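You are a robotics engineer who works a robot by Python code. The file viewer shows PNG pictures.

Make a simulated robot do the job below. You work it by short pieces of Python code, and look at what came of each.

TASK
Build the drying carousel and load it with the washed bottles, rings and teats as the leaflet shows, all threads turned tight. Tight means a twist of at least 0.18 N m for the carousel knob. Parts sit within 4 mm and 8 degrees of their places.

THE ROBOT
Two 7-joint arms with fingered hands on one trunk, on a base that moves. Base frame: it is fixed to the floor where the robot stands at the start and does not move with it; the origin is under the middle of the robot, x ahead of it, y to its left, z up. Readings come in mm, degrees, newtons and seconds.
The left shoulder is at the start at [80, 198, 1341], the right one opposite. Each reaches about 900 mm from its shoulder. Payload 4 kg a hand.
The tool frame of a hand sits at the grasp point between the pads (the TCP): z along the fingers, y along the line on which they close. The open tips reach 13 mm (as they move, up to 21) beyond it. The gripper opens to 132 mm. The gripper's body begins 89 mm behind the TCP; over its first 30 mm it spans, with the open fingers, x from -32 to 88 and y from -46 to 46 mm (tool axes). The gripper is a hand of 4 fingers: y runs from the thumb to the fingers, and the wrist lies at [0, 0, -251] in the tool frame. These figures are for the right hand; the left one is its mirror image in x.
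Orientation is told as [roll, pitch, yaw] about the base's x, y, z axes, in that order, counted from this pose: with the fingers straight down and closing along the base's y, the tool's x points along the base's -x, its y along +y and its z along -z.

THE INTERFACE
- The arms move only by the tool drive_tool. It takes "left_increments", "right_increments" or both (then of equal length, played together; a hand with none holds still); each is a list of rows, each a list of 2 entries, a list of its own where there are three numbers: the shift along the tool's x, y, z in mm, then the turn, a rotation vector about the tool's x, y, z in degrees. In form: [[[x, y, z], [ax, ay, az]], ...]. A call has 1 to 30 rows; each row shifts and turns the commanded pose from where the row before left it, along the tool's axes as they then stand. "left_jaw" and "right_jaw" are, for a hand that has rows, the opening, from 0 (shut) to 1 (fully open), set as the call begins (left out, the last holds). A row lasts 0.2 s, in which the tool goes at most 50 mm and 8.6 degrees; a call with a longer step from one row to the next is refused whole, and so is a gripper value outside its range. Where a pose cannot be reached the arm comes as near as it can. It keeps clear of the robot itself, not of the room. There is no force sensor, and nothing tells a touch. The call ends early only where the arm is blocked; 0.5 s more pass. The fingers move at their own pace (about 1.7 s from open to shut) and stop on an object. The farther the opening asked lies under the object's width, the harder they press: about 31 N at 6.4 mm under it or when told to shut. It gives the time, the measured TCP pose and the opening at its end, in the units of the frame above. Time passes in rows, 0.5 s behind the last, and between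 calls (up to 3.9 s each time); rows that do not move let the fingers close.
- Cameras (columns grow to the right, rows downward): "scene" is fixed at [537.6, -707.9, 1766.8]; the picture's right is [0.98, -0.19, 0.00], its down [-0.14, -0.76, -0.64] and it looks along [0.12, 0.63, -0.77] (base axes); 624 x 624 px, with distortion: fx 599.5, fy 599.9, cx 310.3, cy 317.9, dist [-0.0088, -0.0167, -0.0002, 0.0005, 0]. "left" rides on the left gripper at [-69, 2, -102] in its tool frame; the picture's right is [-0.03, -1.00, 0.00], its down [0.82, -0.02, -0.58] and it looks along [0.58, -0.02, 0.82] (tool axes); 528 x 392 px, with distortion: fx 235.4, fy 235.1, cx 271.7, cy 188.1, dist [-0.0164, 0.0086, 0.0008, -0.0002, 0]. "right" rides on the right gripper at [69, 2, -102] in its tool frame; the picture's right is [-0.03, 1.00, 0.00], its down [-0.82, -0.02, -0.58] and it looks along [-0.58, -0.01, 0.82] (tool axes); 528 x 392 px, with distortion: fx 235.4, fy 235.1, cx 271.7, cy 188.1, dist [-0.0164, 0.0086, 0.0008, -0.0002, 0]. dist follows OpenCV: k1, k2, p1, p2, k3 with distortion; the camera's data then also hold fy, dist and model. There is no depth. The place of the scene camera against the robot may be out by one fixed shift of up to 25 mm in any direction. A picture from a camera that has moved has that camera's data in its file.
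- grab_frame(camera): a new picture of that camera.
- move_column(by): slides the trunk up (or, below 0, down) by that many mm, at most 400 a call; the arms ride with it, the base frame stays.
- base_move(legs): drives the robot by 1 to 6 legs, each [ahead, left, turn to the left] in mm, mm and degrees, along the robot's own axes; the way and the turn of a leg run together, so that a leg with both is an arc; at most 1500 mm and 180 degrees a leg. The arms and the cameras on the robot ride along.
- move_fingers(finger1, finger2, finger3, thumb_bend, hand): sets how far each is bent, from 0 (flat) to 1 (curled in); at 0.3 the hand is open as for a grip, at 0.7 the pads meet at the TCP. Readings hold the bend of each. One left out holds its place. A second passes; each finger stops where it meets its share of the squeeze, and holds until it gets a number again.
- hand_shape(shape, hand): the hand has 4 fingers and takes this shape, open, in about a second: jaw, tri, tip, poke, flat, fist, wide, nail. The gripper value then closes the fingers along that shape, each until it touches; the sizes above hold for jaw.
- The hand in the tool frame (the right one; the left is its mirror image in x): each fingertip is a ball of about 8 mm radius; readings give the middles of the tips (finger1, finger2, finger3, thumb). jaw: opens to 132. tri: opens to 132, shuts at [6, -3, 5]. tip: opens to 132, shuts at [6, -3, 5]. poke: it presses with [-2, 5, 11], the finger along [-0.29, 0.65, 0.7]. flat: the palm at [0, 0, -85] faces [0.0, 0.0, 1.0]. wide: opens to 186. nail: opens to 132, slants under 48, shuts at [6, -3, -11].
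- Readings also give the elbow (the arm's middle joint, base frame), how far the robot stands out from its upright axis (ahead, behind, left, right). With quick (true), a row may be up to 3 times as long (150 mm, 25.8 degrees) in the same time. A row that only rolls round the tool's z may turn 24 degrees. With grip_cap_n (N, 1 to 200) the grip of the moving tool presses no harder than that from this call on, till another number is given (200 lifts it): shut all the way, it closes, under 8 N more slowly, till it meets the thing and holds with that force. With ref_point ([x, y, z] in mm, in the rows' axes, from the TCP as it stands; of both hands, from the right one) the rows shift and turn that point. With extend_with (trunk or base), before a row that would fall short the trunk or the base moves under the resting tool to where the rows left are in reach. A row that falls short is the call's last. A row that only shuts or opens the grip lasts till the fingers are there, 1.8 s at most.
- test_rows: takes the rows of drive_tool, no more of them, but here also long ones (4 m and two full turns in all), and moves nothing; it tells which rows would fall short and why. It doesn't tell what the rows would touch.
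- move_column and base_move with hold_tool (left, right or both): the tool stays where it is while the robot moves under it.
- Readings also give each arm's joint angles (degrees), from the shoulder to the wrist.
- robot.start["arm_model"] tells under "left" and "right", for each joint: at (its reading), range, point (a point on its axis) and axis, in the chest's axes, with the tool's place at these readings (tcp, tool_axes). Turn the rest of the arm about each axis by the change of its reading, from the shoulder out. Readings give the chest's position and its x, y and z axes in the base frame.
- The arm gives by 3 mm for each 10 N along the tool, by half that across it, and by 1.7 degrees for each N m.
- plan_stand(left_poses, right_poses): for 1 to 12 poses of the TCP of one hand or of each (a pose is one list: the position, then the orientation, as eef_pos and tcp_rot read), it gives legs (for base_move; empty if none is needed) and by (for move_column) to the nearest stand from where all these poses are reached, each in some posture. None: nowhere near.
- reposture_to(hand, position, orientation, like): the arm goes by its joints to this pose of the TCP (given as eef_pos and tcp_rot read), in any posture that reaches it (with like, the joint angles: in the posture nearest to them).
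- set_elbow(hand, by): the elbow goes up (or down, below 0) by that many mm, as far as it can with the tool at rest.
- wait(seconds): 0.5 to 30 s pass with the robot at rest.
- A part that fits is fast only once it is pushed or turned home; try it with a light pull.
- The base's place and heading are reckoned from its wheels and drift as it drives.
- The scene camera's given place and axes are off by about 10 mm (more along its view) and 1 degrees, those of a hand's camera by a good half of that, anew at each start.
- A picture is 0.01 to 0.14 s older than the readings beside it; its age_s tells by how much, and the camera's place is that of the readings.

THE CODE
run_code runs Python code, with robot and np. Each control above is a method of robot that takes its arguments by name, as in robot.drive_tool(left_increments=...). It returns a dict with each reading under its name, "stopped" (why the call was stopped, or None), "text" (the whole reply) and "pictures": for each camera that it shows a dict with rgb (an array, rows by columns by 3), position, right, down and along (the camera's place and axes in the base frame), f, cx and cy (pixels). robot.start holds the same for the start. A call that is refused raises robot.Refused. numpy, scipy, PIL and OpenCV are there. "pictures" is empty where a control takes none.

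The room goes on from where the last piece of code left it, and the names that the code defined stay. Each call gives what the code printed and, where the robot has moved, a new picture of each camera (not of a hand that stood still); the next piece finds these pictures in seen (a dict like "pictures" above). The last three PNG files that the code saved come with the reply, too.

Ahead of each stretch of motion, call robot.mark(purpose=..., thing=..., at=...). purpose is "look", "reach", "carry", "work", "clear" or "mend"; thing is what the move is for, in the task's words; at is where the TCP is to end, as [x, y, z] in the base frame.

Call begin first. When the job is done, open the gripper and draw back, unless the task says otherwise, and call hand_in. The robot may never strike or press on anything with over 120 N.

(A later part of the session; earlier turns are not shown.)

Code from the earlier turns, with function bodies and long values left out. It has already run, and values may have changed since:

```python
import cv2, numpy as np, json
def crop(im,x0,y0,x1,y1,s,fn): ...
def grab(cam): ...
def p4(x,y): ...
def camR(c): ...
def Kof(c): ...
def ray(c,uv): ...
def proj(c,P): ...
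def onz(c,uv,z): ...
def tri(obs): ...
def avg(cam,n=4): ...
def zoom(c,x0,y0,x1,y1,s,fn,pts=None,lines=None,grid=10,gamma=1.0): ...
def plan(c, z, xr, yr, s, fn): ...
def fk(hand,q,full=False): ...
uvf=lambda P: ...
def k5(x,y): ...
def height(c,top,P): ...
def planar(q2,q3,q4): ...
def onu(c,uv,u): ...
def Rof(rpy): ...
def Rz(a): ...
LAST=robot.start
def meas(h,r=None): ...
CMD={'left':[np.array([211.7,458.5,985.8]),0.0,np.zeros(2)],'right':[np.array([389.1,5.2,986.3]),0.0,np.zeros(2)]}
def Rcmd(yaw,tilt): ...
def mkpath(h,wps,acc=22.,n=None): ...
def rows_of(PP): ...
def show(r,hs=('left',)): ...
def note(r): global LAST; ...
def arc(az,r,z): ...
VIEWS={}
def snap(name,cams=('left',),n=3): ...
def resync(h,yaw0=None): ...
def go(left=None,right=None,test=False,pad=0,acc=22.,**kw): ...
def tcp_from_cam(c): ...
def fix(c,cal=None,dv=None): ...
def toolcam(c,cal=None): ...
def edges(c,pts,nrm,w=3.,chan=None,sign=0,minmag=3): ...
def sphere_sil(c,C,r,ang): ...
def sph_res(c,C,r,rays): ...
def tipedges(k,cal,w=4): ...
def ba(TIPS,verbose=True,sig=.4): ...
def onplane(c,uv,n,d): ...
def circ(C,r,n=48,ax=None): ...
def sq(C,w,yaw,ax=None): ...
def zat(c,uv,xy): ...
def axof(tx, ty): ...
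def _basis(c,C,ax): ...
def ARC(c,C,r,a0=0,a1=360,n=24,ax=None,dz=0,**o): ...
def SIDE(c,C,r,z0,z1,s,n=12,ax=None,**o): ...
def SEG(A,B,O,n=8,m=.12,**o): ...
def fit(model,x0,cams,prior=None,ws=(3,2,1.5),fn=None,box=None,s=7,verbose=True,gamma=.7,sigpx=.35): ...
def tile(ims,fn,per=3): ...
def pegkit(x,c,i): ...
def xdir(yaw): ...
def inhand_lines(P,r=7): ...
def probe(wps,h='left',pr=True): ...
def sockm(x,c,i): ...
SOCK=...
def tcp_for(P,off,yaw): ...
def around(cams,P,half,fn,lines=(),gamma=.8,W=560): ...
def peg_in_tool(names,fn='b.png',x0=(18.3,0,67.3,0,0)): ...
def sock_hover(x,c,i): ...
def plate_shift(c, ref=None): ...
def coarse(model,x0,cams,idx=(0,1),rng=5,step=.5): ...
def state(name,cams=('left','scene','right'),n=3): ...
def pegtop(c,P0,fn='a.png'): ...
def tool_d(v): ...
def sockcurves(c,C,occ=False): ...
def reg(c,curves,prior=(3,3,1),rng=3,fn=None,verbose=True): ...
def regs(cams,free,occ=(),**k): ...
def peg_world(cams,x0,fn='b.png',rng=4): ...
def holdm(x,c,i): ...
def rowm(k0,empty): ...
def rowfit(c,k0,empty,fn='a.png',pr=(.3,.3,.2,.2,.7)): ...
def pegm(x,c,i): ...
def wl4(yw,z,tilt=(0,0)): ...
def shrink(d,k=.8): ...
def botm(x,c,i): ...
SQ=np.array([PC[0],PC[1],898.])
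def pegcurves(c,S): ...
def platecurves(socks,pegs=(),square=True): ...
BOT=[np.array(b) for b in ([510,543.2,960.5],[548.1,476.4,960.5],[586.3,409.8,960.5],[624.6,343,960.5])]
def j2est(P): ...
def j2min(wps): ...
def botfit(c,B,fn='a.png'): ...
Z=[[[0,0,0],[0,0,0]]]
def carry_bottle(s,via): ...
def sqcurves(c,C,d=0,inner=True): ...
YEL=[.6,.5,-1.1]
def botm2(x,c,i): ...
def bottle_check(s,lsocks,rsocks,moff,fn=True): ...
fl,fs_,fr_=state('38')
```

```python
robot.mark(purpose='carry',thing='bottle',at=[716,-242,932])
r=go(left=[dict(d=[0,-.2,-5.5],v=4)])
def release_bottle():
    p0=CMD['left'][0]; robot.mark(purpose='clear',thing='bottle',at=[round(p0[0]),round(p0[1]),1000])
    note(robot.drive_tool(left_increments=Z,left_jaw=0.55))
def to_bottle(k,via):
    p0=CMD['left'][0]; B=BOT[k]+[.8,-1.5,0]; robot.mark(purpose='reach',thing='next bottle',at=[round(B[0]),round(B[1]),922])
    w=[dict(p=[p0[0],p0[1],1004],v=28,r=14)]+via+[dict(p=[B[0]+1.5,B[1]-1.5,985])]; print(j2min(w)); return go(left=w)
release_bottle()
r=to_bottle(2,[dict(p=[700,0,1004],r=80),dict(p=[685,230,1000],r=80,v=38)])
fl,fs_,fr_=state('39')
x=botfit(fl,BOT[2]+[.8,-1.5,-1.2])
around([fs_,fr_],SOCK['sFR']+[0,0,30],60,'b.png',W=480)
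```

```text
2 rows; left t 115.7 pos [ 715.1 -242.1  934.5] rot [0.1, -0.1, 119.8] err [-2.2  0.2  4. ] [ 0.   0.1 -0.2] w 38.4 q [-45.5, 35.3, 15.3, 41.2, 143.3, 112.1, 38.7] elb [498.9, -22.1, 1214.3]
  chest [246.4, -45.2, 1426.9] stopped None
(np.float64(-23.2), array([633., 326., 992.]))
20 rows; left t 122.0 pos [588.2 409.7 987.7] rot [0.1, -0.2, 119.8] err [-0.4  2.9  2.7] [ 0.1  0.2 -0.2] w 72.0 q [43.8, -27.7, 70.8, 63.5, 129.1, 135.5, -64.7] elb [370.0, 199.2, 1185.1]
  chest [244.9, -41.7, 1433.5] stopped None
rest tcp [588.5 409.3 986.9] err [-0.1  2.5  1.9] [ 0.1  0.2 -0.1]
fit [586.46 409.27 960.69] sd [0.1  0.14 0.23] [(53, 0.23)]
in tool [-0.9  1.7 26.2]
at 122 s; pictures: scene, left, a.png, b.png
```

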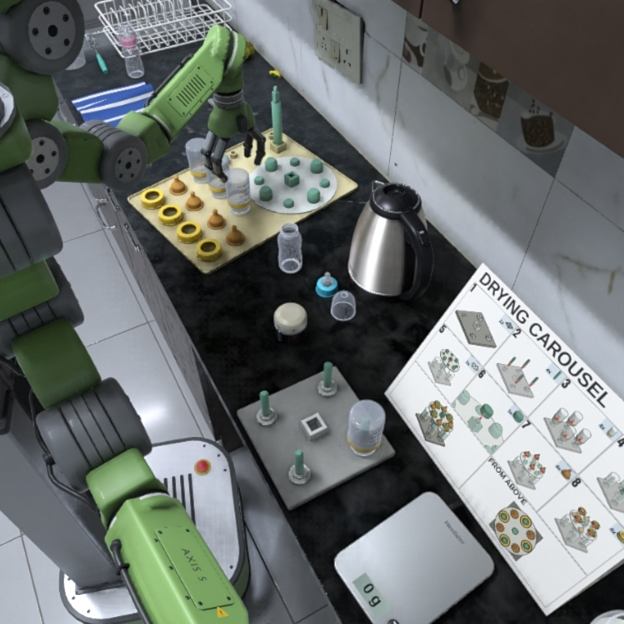

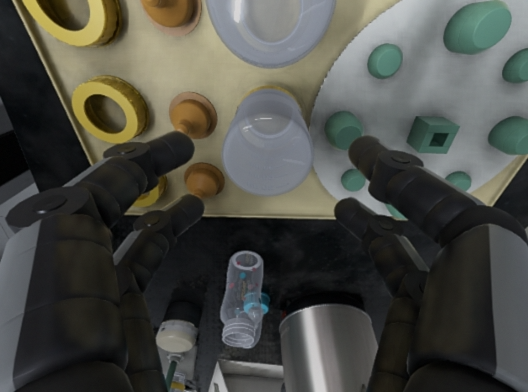

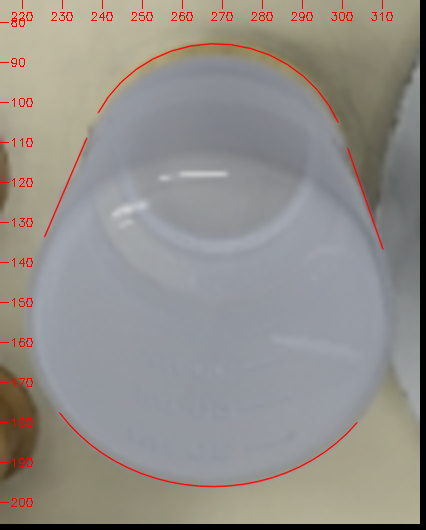

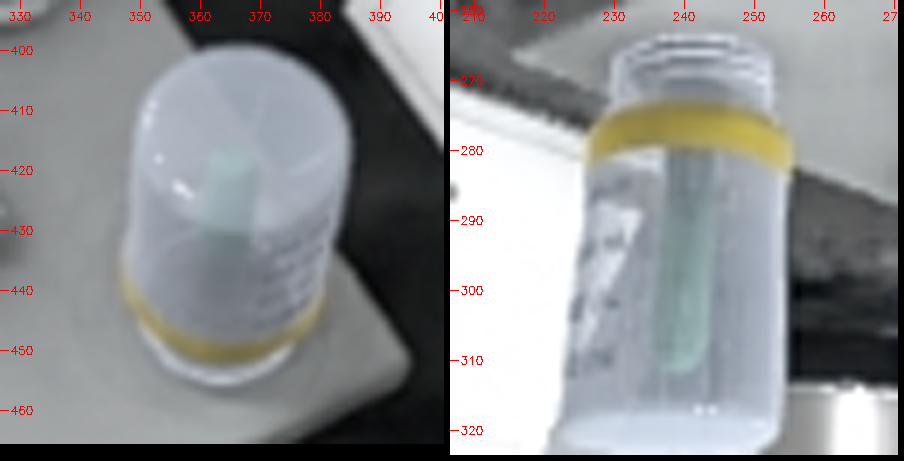

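```python
def grasp_bottle(x):
    p,R=fl['tcp']; d=shrink(x-[0,0,39]-p,.6)
    go(left=[dict(d=[d[0],d[1],-16],v=16,r=6),dict(d=[0,0,d[2]+16],v=20)])
    r=note(robot.drive_tool(left_increments=Z,left_jaw=0.2)); print(r['left_grip_width'],r['left_fingertips'])
    assert 35<r['left_grip_width']<43
FO=np.array([1.8,-1.2,-1.2])
def carry_bottle(s,via,OFF=(-1.8,.3,0)):
    T=SOCK[s]*[1,1,0]+[0,0,892+57.5]+FO; OFF=np.array(OFF); p0=CMD['left'][0]
    robot.mark(purpose='carry',thing='bottle',at=(T-[0,0,16]).round().tolist())
    w=[dict(d=[0,0,12],v=14,r=5),dict(p=[p0[0]+4,p0[1]-4,1034],r=30,v=32)]+via+[dict(p=[*(T-OFF)[:2],1038],r=14),dict(p=T-OFF,v=22)]
    print(j2min(w)); return go(left=w)
grasp_bottle(x)
r=carry_bottle('sNR',[dict(p=[692,230,1040],r=80,v=36),dict(p=[690,0,1040],r=90,v=40)])
fl,fs_,fr_=state('40')
d=bottle_check('sNR',['sNL'],['sNR','sNL'][1:],[0.5,0,57.5])
```

```text
4 rows; left t 123.8 pos [585.9 406.9 922.1] rot [0.1, -0.2, 119.8] err [-1.3  0.2  2.3] [ 0.1  0.2 -0.2] w 72.0 q [43.8, -24.1, 58.6, 64.5, 137.4, 122.7, -56.5] elb [365.1, 194.2, 1160.6]
  chest [244.9, -41.8, 1433.5] stopped None
39.4 [[-18.0, 25.9, 4.0], [17.4, 26.3, 4.0], [18.6, -26.1, 5.0], [-19.3, -24.2, 4.0]]
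(np.float64(-28.0), array([ 627.,  341., 1036.]))
26 rows; left t 131.0 pos [ 599.7 -279.9  947.6] rot [0.1, -0.2, 119.8] err [-2.8 -1.7 -0.7] [ 0.1  0.2 -0.2] w 39.1 q [-57.7, 19.8, 28.4, 50.4, 137.7, 122.4, 45.3] elb [435.2, -20.5, 1188.5]
  chest [244.9, -45.5, 1432.3] stopped None
rest tcp [ 598.9 -280.   947.4] err [-3.5 -1.7 -0.9] [ 0.2  0.1 -0.1]
fit [ 0.24 -1.47  0.39] sd [0.21 0.09 0.39] [(55, 0.3)]
fit [-0.17 -2.25 -2.28] sd [0.38 1.95 0.72] [(68, 0.29)]
fit [ 598.51 -277.02  886.67    0.22   -1.15] sd [0.17 0.19 0.12 0.13 0.16] [(50, 0.29), (41, 0.1)]
mouth in tool [-1.1 -0.6 60.4] to seat [  0.3   0.3 -11.2]
at 131 s; pictures: scene, left, b.png, a.png
```

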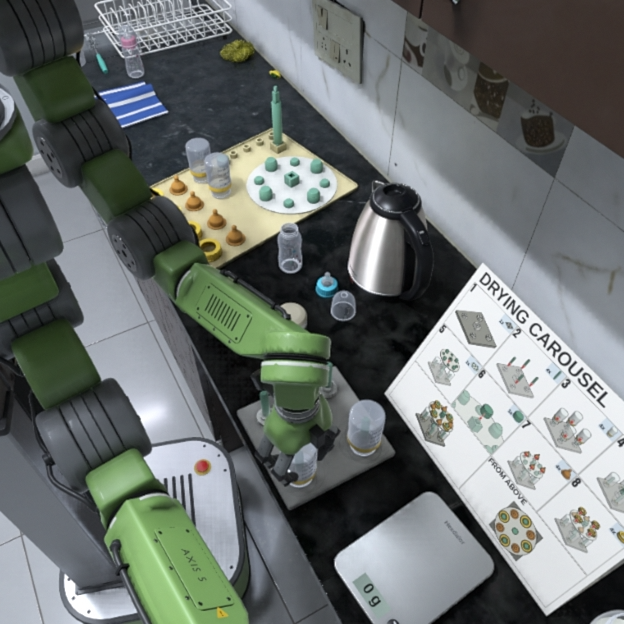

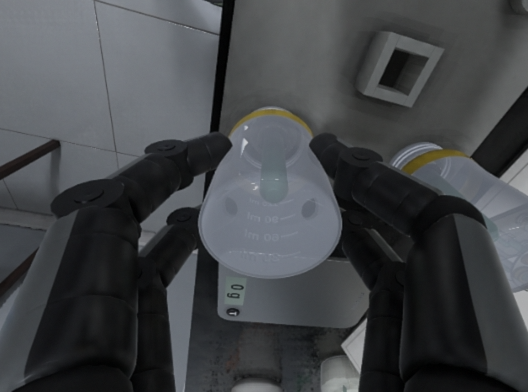

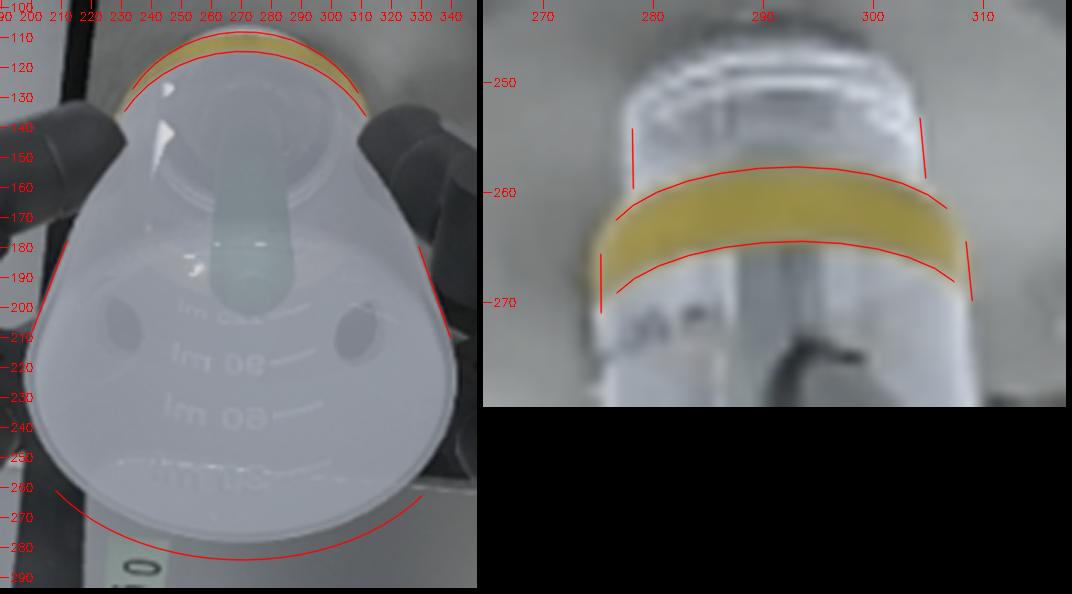

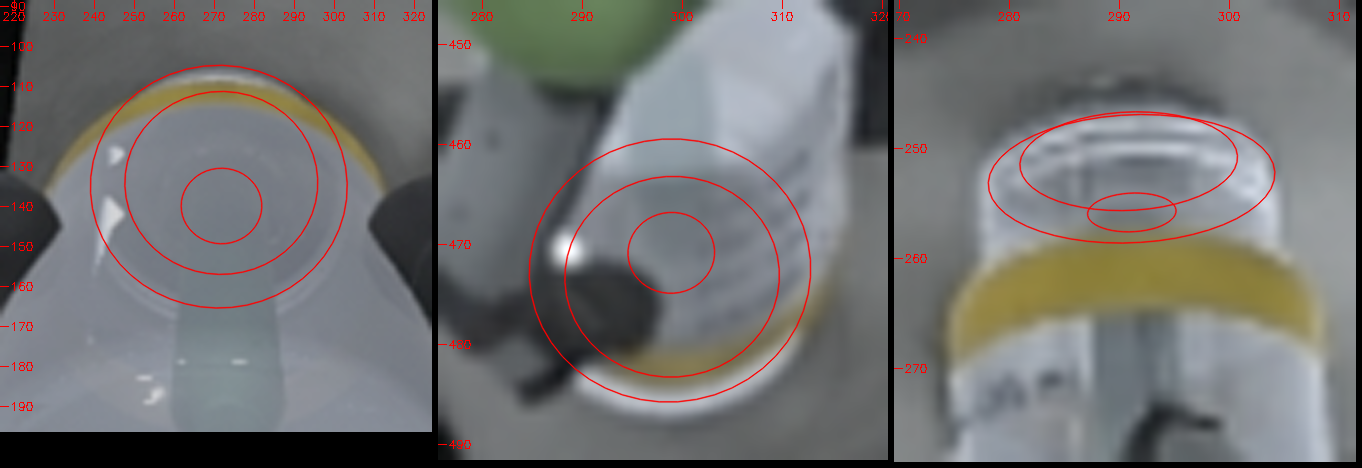

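```python
def seat_bottle(s,d,name):
    global fl,fs_,fr_
    d=shrink(d,.5)
    w=[dict(d=[d[0],d[1],-1.5],v=3,r=.5),dict(d=[0,0,d[2]+1.5-1.2],v=5)] if np.hypot(*d[:2])>.5 else [dict(d=[d[0],d[1],d[2]-1.2],v=5)]
    z0=(LAST['left_eef_pos'][2]+fl['tcp'][0][2])/2
    r=go(left=w); fl,fs_,fr_=state(name); dz=(r['left_eef_pos'][2]+fl['tcp'][0][2])/2-z0
    print('went down',round(dz,1),'of',round(d[2],1)); around([fl,fs_,fr_],SOCK[s]+[0,0,5],40,'a.png',W=440); return abs(dz-d[2])<2.5
ok=seat_bottle('sNR',d+[.4,0,0],'41'); print(ok)
```

```text
3 rows; left t 132.1 pos [ 600.9 -278.4  939.4] rot [0.1, -0.1, 119.8] err [-1.8 -0.3  3.5] [ 0.   0.1 -0.2] w 39.1 q [-57.6, 20.3, 26.9, 50.2, 139.0, 120.1, 46.5] elb [434.2, -19.5, 1188.1]
  chest [244.4, -45.1, 1432.5] stopped None
rest tcp [ 599.8 -278.4  939. ] err [-3.  -0.3  3. ] [ 0.  -0.  -0.1]
went down -8.3 of -11.2
False
at 132 s; pictures: scene, left, a.png
```

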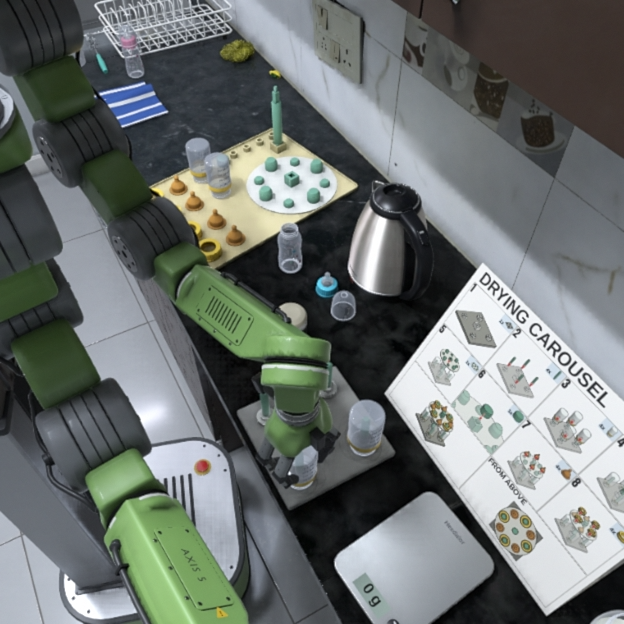

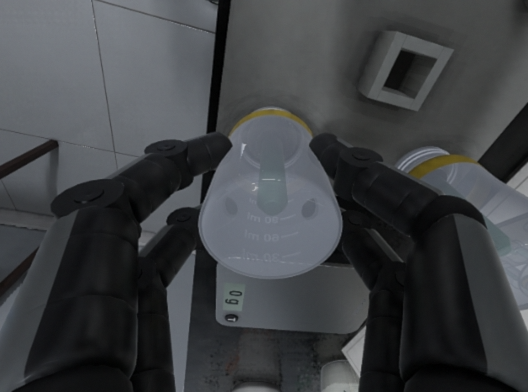

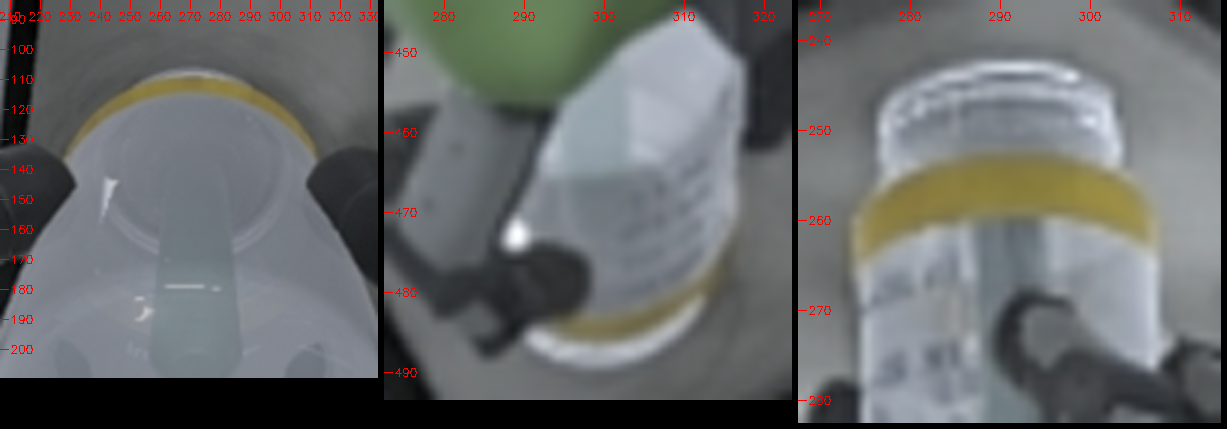

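```python
d=bottle_check('sNR',['sNL'],['sNL'],[0,0,63])
gr=reg(fr_,platecurves(['sNL'],['sNL'],square=False),prior=(3,3,2),rng=3)
for s in ('sFR','sNR'):
    fit(botm2,[*SOCK[s][:2],876,0,0],[gr],prior=[1,1,3,.5,.5],ws=(3,2,1.5))
tile([zoom(VIEWS[k],130,80,370,280,3,None) for k in ('0_s','40_s')],'c.png')
```

```text
fit [ 0.21 -0.34  1.  ] sd [0.21 0.1  0.38] [(56, 0.27)]
fit [-0.67 -4.74 -0.88] sd [0.37 1.92 0.71] [(64, 0.25)]
fit [ 600.08 -278.19  874.42   -0.26    0.05] sd [0.15 0.17 0.07 0.12 0.15] [(72, 0.17), (20, 0.18)]
mouth in tool [ 0.4 -0.3 63.5] to seat [-1.2  1.5  1.1]
fit [-0.67 -4.74 -0.88] sd [0.37 1.92 0.71] [(64, 0.25)]
fit [ 713.75 -241.25  877.85   -0.36    0.1 ] sd [0.51 0.86 0.49 0.4  0.45] [(42, 0.12)]
fit [ 600.02 -277.38  877.58   -0.16   -0.16] sd [0.37 0.91 0.56 0.37 0.47] [(42, 0.18)]
at 132 s; pictures: b.png, a.png, c.png
```

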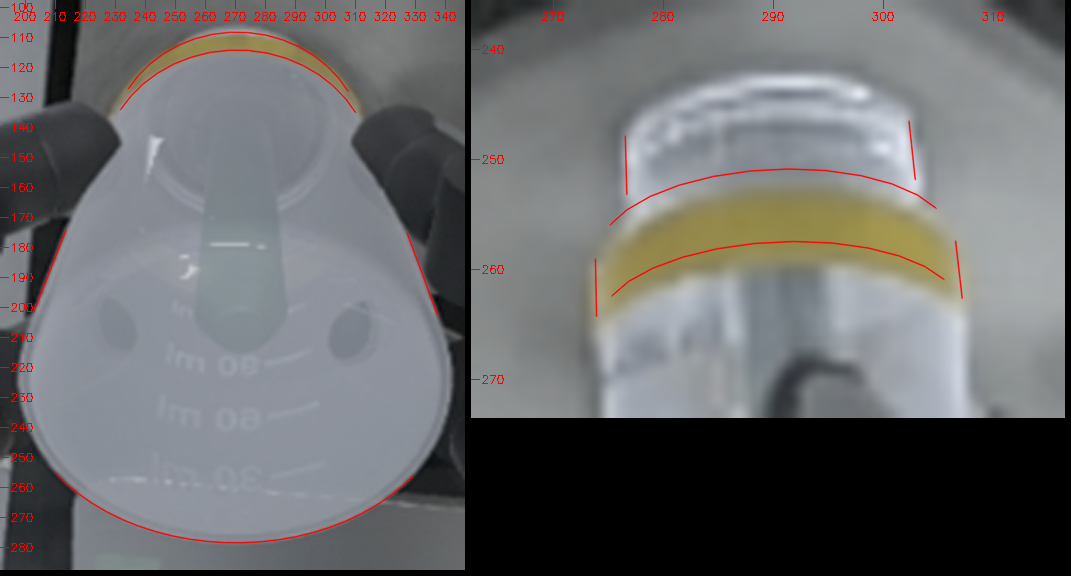

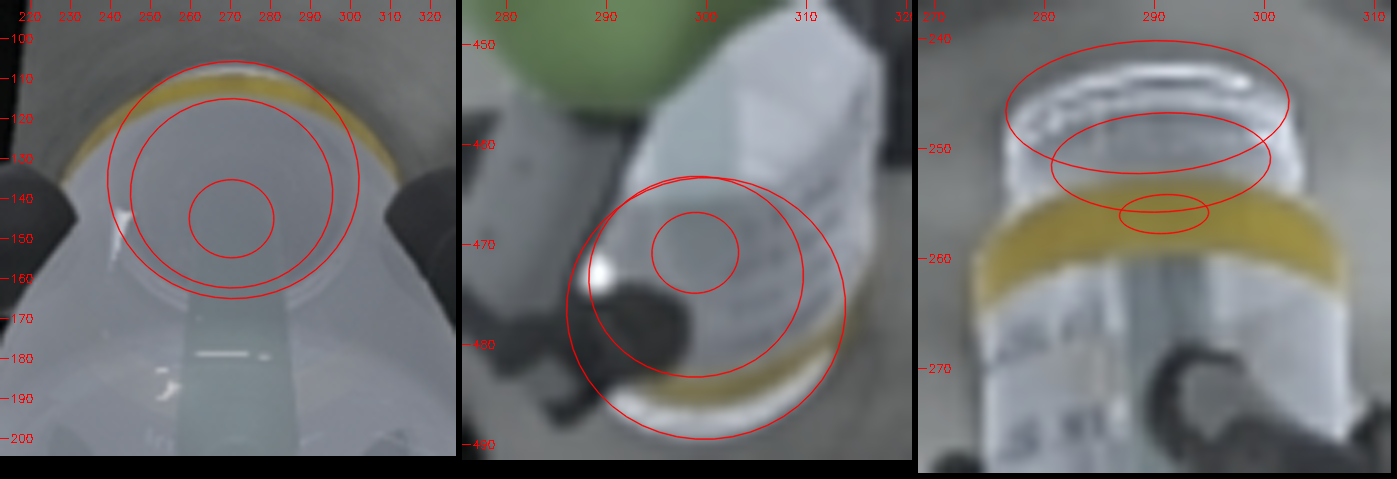

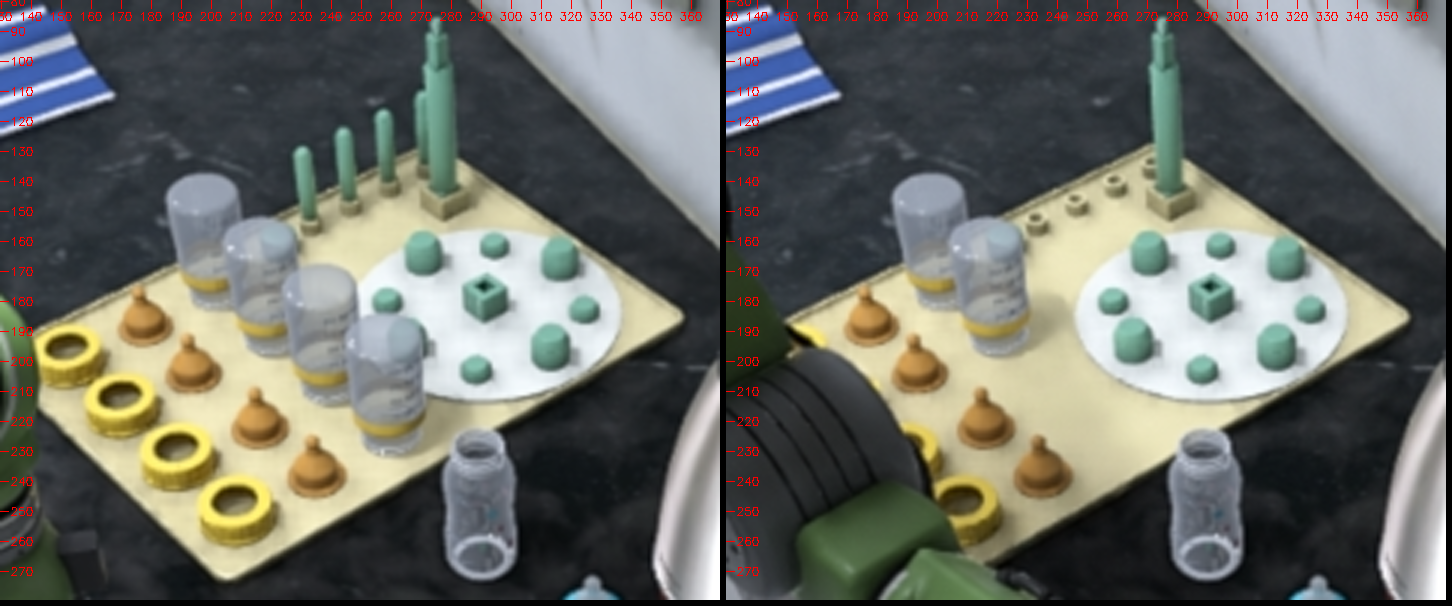

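```python
release_bottle()
r=to_bottle(1,[dict(p=[640,-120,1004],r=60),dict(p=[685,40,1004],r=80),dict(p=[685,240,1000],r=80,v=38)])
fl,fs_,fr_=state('42')
x=botfit(fl,BOT[1]+[.8,-1.5,-.5])
```

```text
(np.float64(-21.4), array([643., 313., 995.]))
22 rows; left t 139.6 pos [548.7 475.4 988. ] rot [0.1, -0.2, 119.8] err [-1.7  2.   3. ] [ 0.1  0.2 -0.2] w 73.0 q [55.0, -22.2, 70.8, 56.9, 130.5, 133.5, -74.6] elb [372.4, 228.8, 1193.6]
  chest [245.8, -41.9, 1433.5] stopped None
rest tcp [547.4 476.3 989.9] err [-3.   2.9  4.9] [ 0.2  0.2 -0. ]
fit [547.54 476.61 960.02] sd [0.08 0.13 0.24] [(51, 0.19)]
in tool [-0.  -0.3 29.9]
at 140 s; pictures: scene, left, a.png
```

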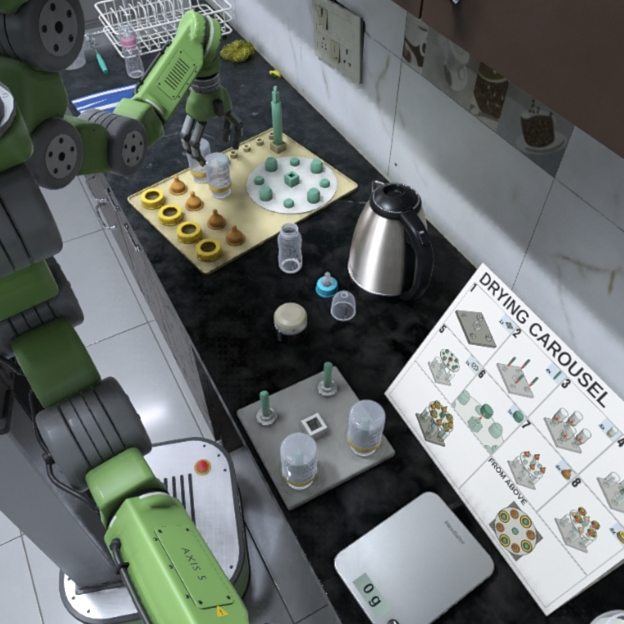

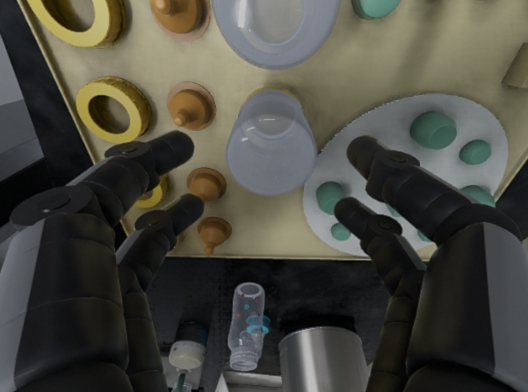

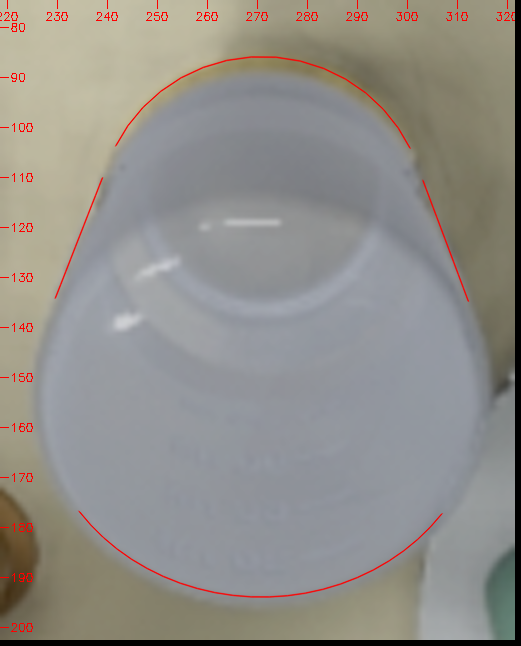

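```python
def grasp_bottle(x):
    p,R=fl['tcp']; d=shrink(x-[0,0,39]-p,.6)
    go(left=[dict(d=[d[0],d[1],-16],v=16,r=6),dict(d=[0,0,d[2]+16],v=20)])
    r=note(robot.drive_tool(left_increments=Z*2,left_jaw=0.2)); print(r['left_grip_width'],r['left_fingertips'])
    assert 35<r['left_grip_width']<43
def bottle_check(s,lsocks,rsocks,fn=True):
    gl=reg(fl,platecurves(lsocks,lsocks),prior=(3,3,1),rng=4,fn='c.png')
    gr=reg(fr_,platecurves(rsocks,rsocks,square=False),prior=(3,3,2),rng=3) if rsocks else fr_
    p,R=gl['tcp']; x0=coarse(botm2,[*(p+R@[.5,0,60]),0,0],[gl],idx=(0,2),rng=5,step=1)
    x=fit(botm2,x0,[gl],prior=[2,2,2,.7,.7],ws=(3,2,1.5),fn='b.png' if fn else None)
    d=SOCK[s]-[0,0,16.2]-x[:3]; print('mouth in tool',R.T@(x[:3]-p),'to seat',d)
    around([gl,fs_,gr],SOCK[s]+[0,0,15],40,'a.png',W=480,lines=[circ(SOCK[s]-[0,0,8.4],17.2),circ(SOCK[s],6.9),circ(SOCK[s]+[0,0,60],6.9),circ(x[:3],22.5)])
    return d
grasp_bottle(x+[.3,-.5,.5])
FO=np.array([1.2,-1.2,2.])
r=carry_bottle('sFL',[dict(p=[692,230,1040],r=80,v=36),dict(p=[692,20,1040],r=60,v=40)],OFF=(-2.2,-.5,0))
fl,fs_,fr_=state('43')
d=bottle_check('sFL',['sNL'],['sNL'])
```

```text
5 rows; left t 141.2 pos [550.7 473.6 919. ] rot [0.1, -0.2, 119.8] err [0.2 0.3 2.4] [ 0.1  0.2 -0.2] w 73.0 q [54.6, -19.0, 60.2, 55.5, 139.5, 119.0, -65.1] elb [372.0, 222.7, 1172.0]
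  chest [245.9, -42.1, 1433.5] stopped None
39.5 [[-17.3, 27.2, 5.3], [18.3, 26.7, 5.8], [17.9, -26.3, 3.7], [-18.8, -26.7, 5.0]]
(np.float64(-28.1), array([ 638.,  323., 1038.]))
25 rows; left t 148.0 pos [ 678.  -127.9  951. ] rot [0.1, -0.2, 119.8] err [-3.1 -0.7 -0.5] [ 0.1  0.2 -0.2] w 39.9 q [-38.7, 2.1, 40.7, 60.8, 132.6, 130.5, 21.2] elb [434.5, 61.8, 1167.4]
  chest [246.4, -44.4, 1432.5] stopped None
rest tcp [ 678.5 -128.   950.4] err [-2.7 -0.8 -1.1] [ 0.2  0.1 -0.2]
fit [ 2.18 -1.67 -1.65] sd [0.11 0.16 0.28] [(90, 0.34)]
fit [-0.13 -0.02 -1.33] sd [0.34 1.77 0.63] [(68, 0.25)]
fit [ 676.12 -126.5   897.52   -0.14    0.29] sd [0.19 0.16 0.06 0.14 0.14] [(71, 0.18)]
mouth in tool [ 0.3  0.2 54.6] to seat [  1.6   0.  -22. ]
at 148 s; pictures: scene, left, c.png, b.png, a.png
```

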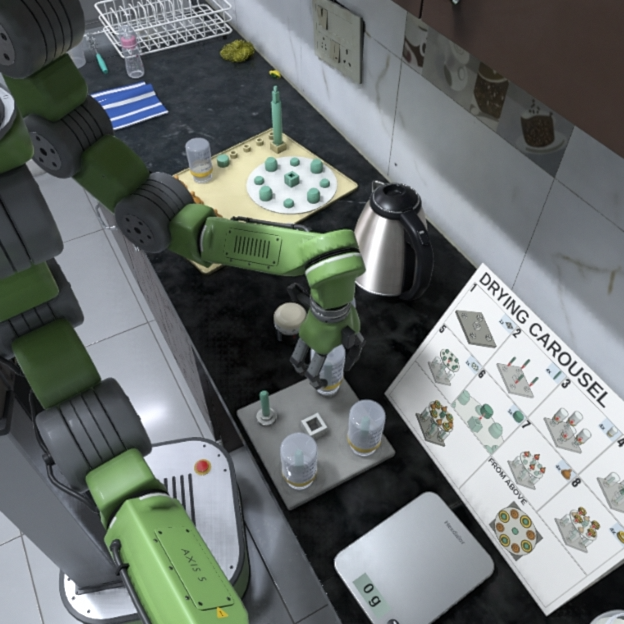

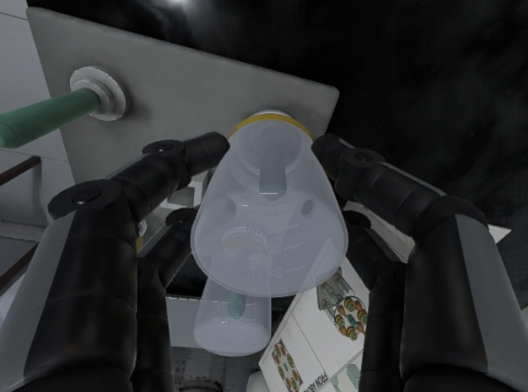

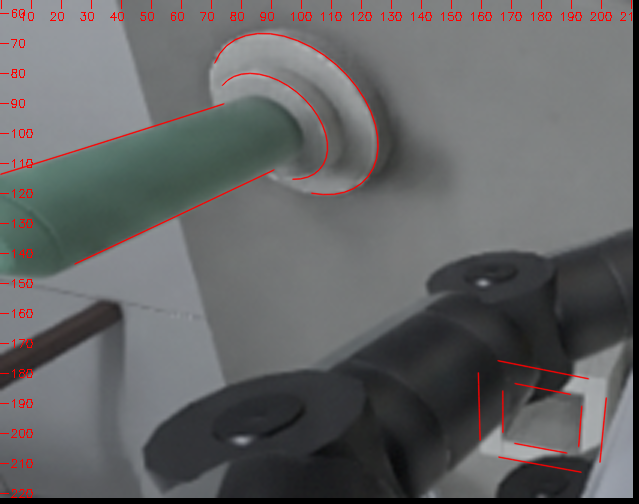

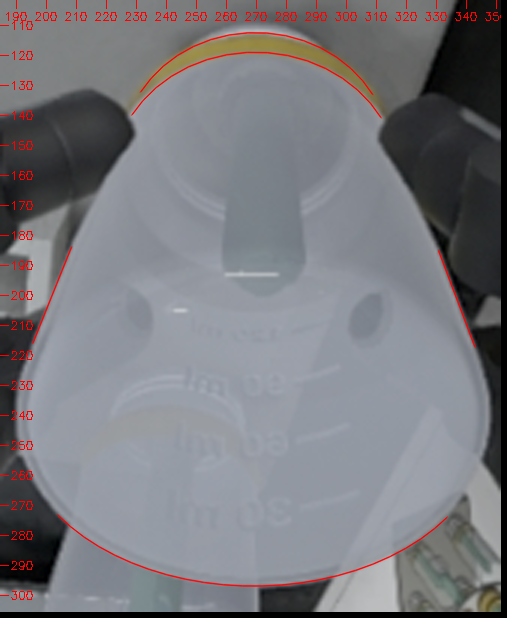

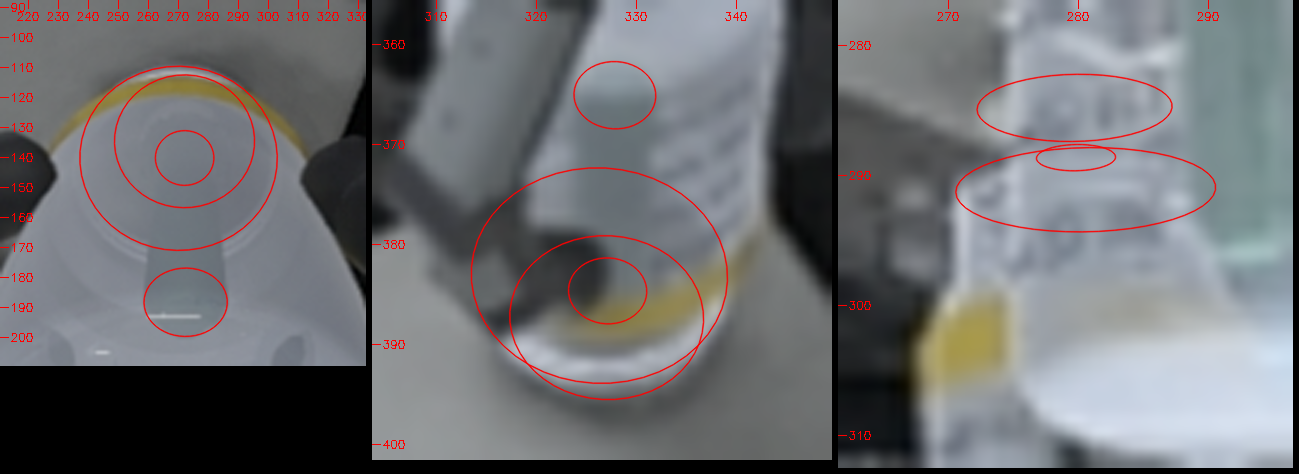

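```python
d[2]+=1.0
ok=seat_bottle('sFL',d,'44'); print(ok)
if ok:
    release_bottle()
    r=to_bottle(0,[dict(p=[685,40,1004],r=60),dict(p=[685,240,1000],r=80,v=38)])
    fl,fs_,fr_=state('45')
    x=botfit(fl,BOT[0]+[.3,-.5,0],'b.png')
```

```text
5 rows; left t 149.5 pos [ 680.3 -127.4  930.3] rot [0.0, -0.2, 119.8] err [-2.  -0.2  1. ] [ 0.2  0.1 -0.2] w 39.7 q [-38.6, 3.5, 36.8, 60.3, 135.7, 125.4, 24.3] elb [439.4, 62.6, 1163.2]
  chest [246.2, -44.4, 1432.6] stopped None
rest tcp [ 678.9 -127.9  930.6] err [-3.4 -0.7  1.3] [0.1 0.  0. ]
went down -20.3 of -21.0
True
(np.float64(-22.0), array([646., 308., 997.]))
21 rows; left t 157.1 pos [511.6 543.5 987. ] rot [0.1, -0.2, 119.8] err [-0.7  3.3  2. ] [ 0.1  0.2 -0.2] w 71.8 q [64.2, -11.8, 67.3, 48.1, 132.9, 129.9, -81.4] elb [378.5, 267.7, 1199.1]
  chest [245.7, -43.0, 1434.3] stopped None
rest tcp [510.3 543.5 986.8] err [-2.   3.3  1.8] [ 0.1  0.1 -0.2]
fit [509.36 543.17 958.25] sd [0.07 0.13 0.24] [(53, 0.15)]
in tool [-0.1  0.9 28.5]
at 157 s; pictures: scene, left, a.png, b.png
```

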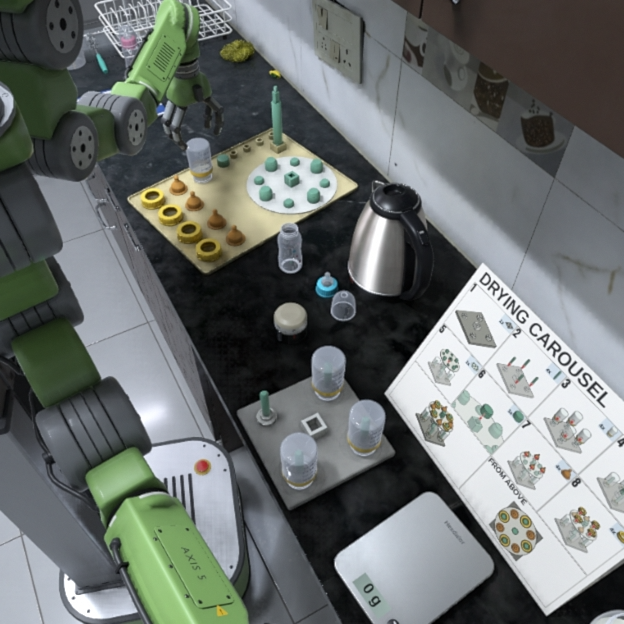

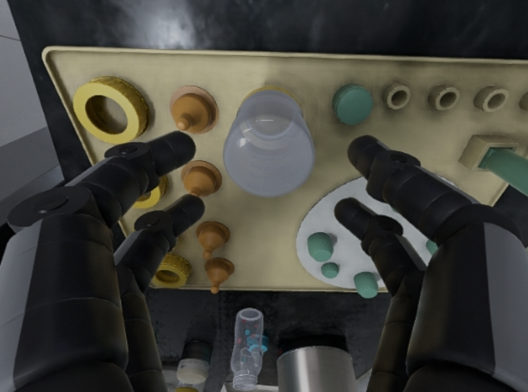

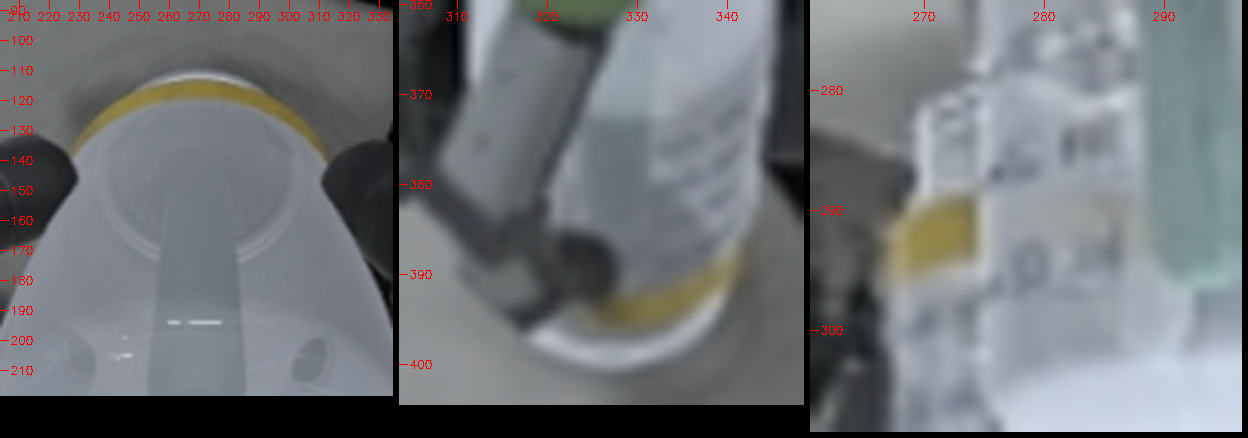

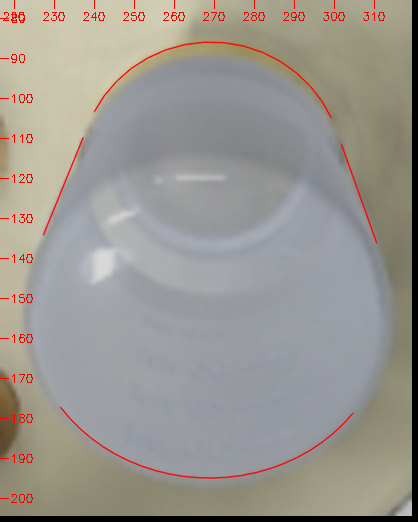

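```python
grasp_bottle(x+[.3,-.5,1])
FO=np.array([1.6,-1.4,-2.])
r=carry_bottle('sNL',[dict(p=[692,230,1040],r=80,v=36),dict(p=[680,40,1040],r=70,v=40)],OFF=(-2.8,-.8,0))
fl,fs_,fr_=state('46')
def thru(c,d):
    S=SOCK['sNL']+d; return [SIDE(c,S,6.9,30,58,s,10,mag=4) for s in (1,-1)]+[ARC(c,S,6.5,110,250,10,dz=62.5,mag=4)]+sqcurves(c,SQ+d)
gl=reg(fl,thru,prior=(3,3,1),rng=4,fn='c.png')
p,R=gl['tcp']; x0=coarse(botm2,[*(p+R@[.5,0,57]),0,0],[gl],idx=(0,2),rng=5,step=1)
x=fit(botm2,x0,[gl],prior=[2,2,2,.7,.7],ws=(3,2,1.5)); s='sNL'
d=SOCK[s]-[0,0,15.5]-x[:3]; print('mouth in tool',R.T@(x[:3]-p),'to seat',d)
around([gl,fs_,fr_],SOCK[s]+[0,0,15],40,'a.png',W=520,lines=[circ(SOCK[s]-[0,0,8.4],17.2),circ(SOCK[s],6.9),circ(SOCK[s]+[0,0,60],6.9),circ(x[:3],22.5),circ(x[:3]+[0,0,21.6],27)])
```

```text
5 rows; left t 158.5 pos [511.4 542.3 921.6] rot [0.0, 0.0, 119.9] err [-0.6  2.5  3.1] [ 0.   0.  -0.1] w 71.8 q [64.2, -8.9, 56.1, 48.7, 140.2, 117.9, -74.1] elb [377.9, 264.4, 1180.6]
  chest [245.8, -42.9, 1434.4] stopped None
39.3 [[-18.1, 26.2, 4.1], [18.0, 25.7, 3.7], [18.3, -26.4, 4.0], [-19.6, -25.7, 4.3]]
(np.float64(-27.9), array([ 640.,  320., 1038.]))
28 rows; left t 166.1 pos [ 562.9 -161.7  946.4] rot [0.0, -0.4, 119.9] err [-4.7  1.1 -1.1] [ 0.3  0.2 -0.1] w 39.2 q [-53.1, -13.4, 50.7, 67.0, 131.6, 132.0, 34.6] elb [377.2, 81.1, 1159.5]
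  chest [244.9, -44.2, 1432.7] stopped None
rest tcp [ 563.6 -161.3  946.2] err [-4.   1.4 -1.3] [ 0.2  0.1 -0. ]
fit [ 1.    0.55 -0.92] sd [0.26 0.37 0.48] [(42, 0.23)]
fit [ 563.13 -161.77  889.13   -0.12    0.01] sd [0.18 0.15 0.07 0.14 0.13] [(72, 0.17)]
mouth in tool [ 0.4 -0.5 58. ] to seat [  0.   -0.4 -12.9]
at 166 s; pictures: scene, left, c.png, a.png
```

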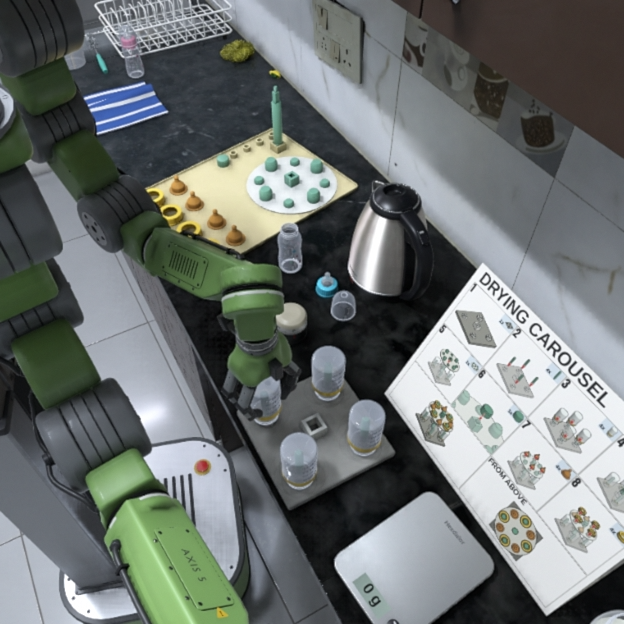

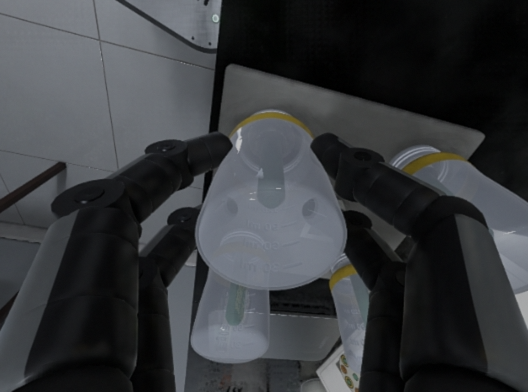

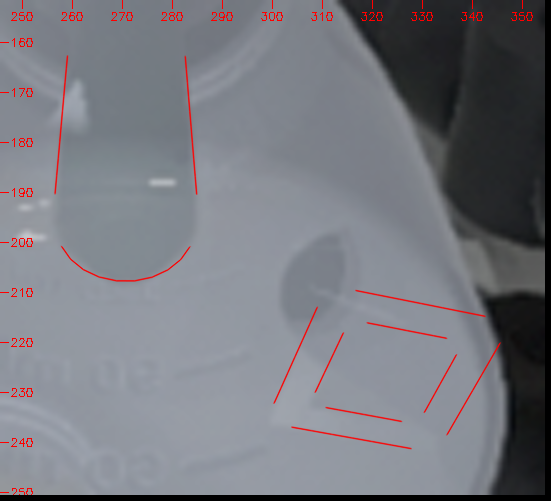

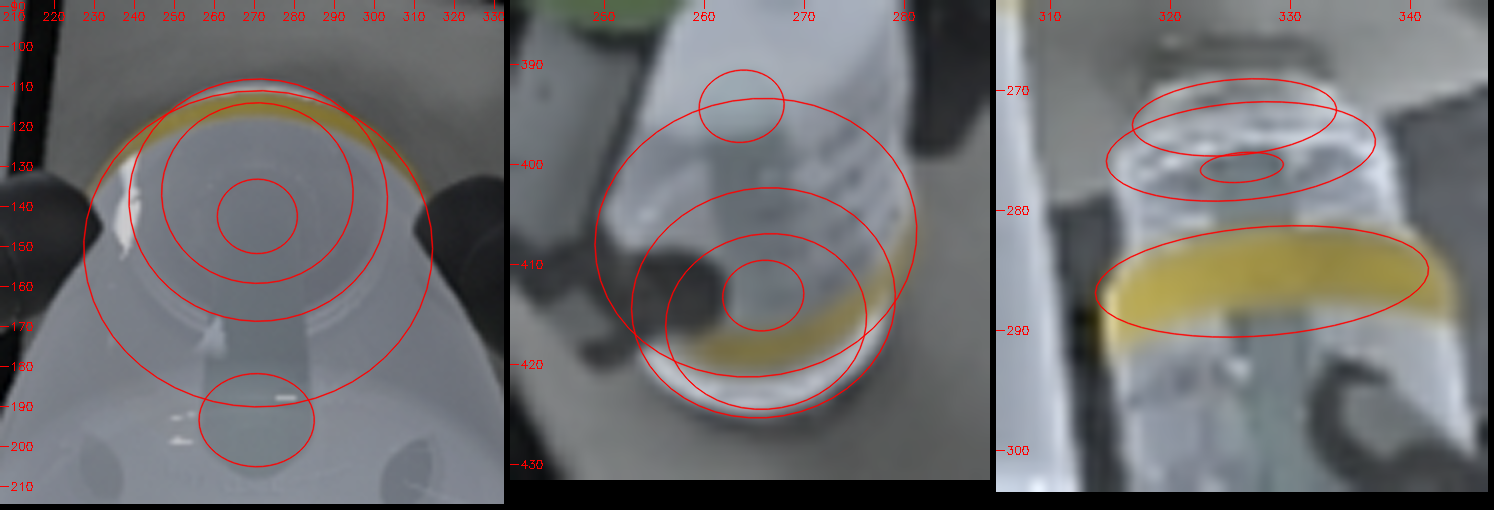

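```python
ok=seat_bottle('sNL',d,'47'); print(ok); assert ok
release_bottle()
POST=np.array([711.3,622.3,0]); yawp=-150
T=tcp_for(POST+[0,0,980],[18,0,5],yawp); p0=CMD['left'][0]
robot.mark(purpose='reach',thing='centre post',at=T.round().tolist())
w=[dict(p=[p0[0],p0[1],1004],v=28,r=14),dict(p=[680,30,1004],r=70,yaw=-220),dict(p=[682,240,1002],r=80,v=38,yaw=-195),dict(p=[625,500,995],r=70,yaw=-160),dict(p=T-42*xdir(yawp)+[1,-2,0],yaw=yawp)]
print(j2min(w)); r=go(left=w,left_jaw=0.55)
fl,fs_,fr_=state('48')
def postlines(P,yw=30,top=1037.):
    P=np.array([P[0],P[1],0.]); return [sq(P+[0,0,882],30,yw),sq(P+[0,0,864],30,yw),circ(P+[0,0,top-39],11),sq(P+[0,0,top-13],12,yw),circ(P+[0,0,top],4),circ(P+[0,0,885],11)]
zoom(fl,200,120,340,392,5,'b.png',lines=[proj(fl,l) for l in postlines(POST)],gamma=.7);
```

```text
3 rows; left t 168.0 pos [ 564.3 -162.5  932.5] rot [0.0, -0.3, 119.9] err [-3.3  0.4 -0.9] [ 0.3  0.1 -0.1] w 39.1 q [-53.0, -12.6, 48.2, 67.1, 133.6, 129.0, 36.4] elb [379.1, 82.5, 1156.9]
  chest [244.9, -44.4, 1432.7] stopped None
rest tcp [ 564.7 -161.5  933.4] err [-2.9  1.3  0.1] [ 0.1  0.  -0. ]
went down -13.3 of -12.9
True
(np.float64(-22.5), array([ 681.,  156., 1003.]))
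22 rows; left t 174.2 pos [659.5 591.4 988.4] rot [0.1, -0.2, -150.3] err [-0.8  1.1  3.4] [-0.2  0.1 -0.3] w 71.1 q [52.5, 27.9, 32.7, 37.5, 138.2, 121.7, 25.3] elb [472.5, 347.6, 1230.8]
  chest [246.1, -41.4, 1432.1] stopped None
rest tcp [658.1 591.9 988.3] err [-2.3  1.6  3.3] [-0.2  0.1 -0.2]
at 174 s; pictures: scene, left, a.png, b.png
```

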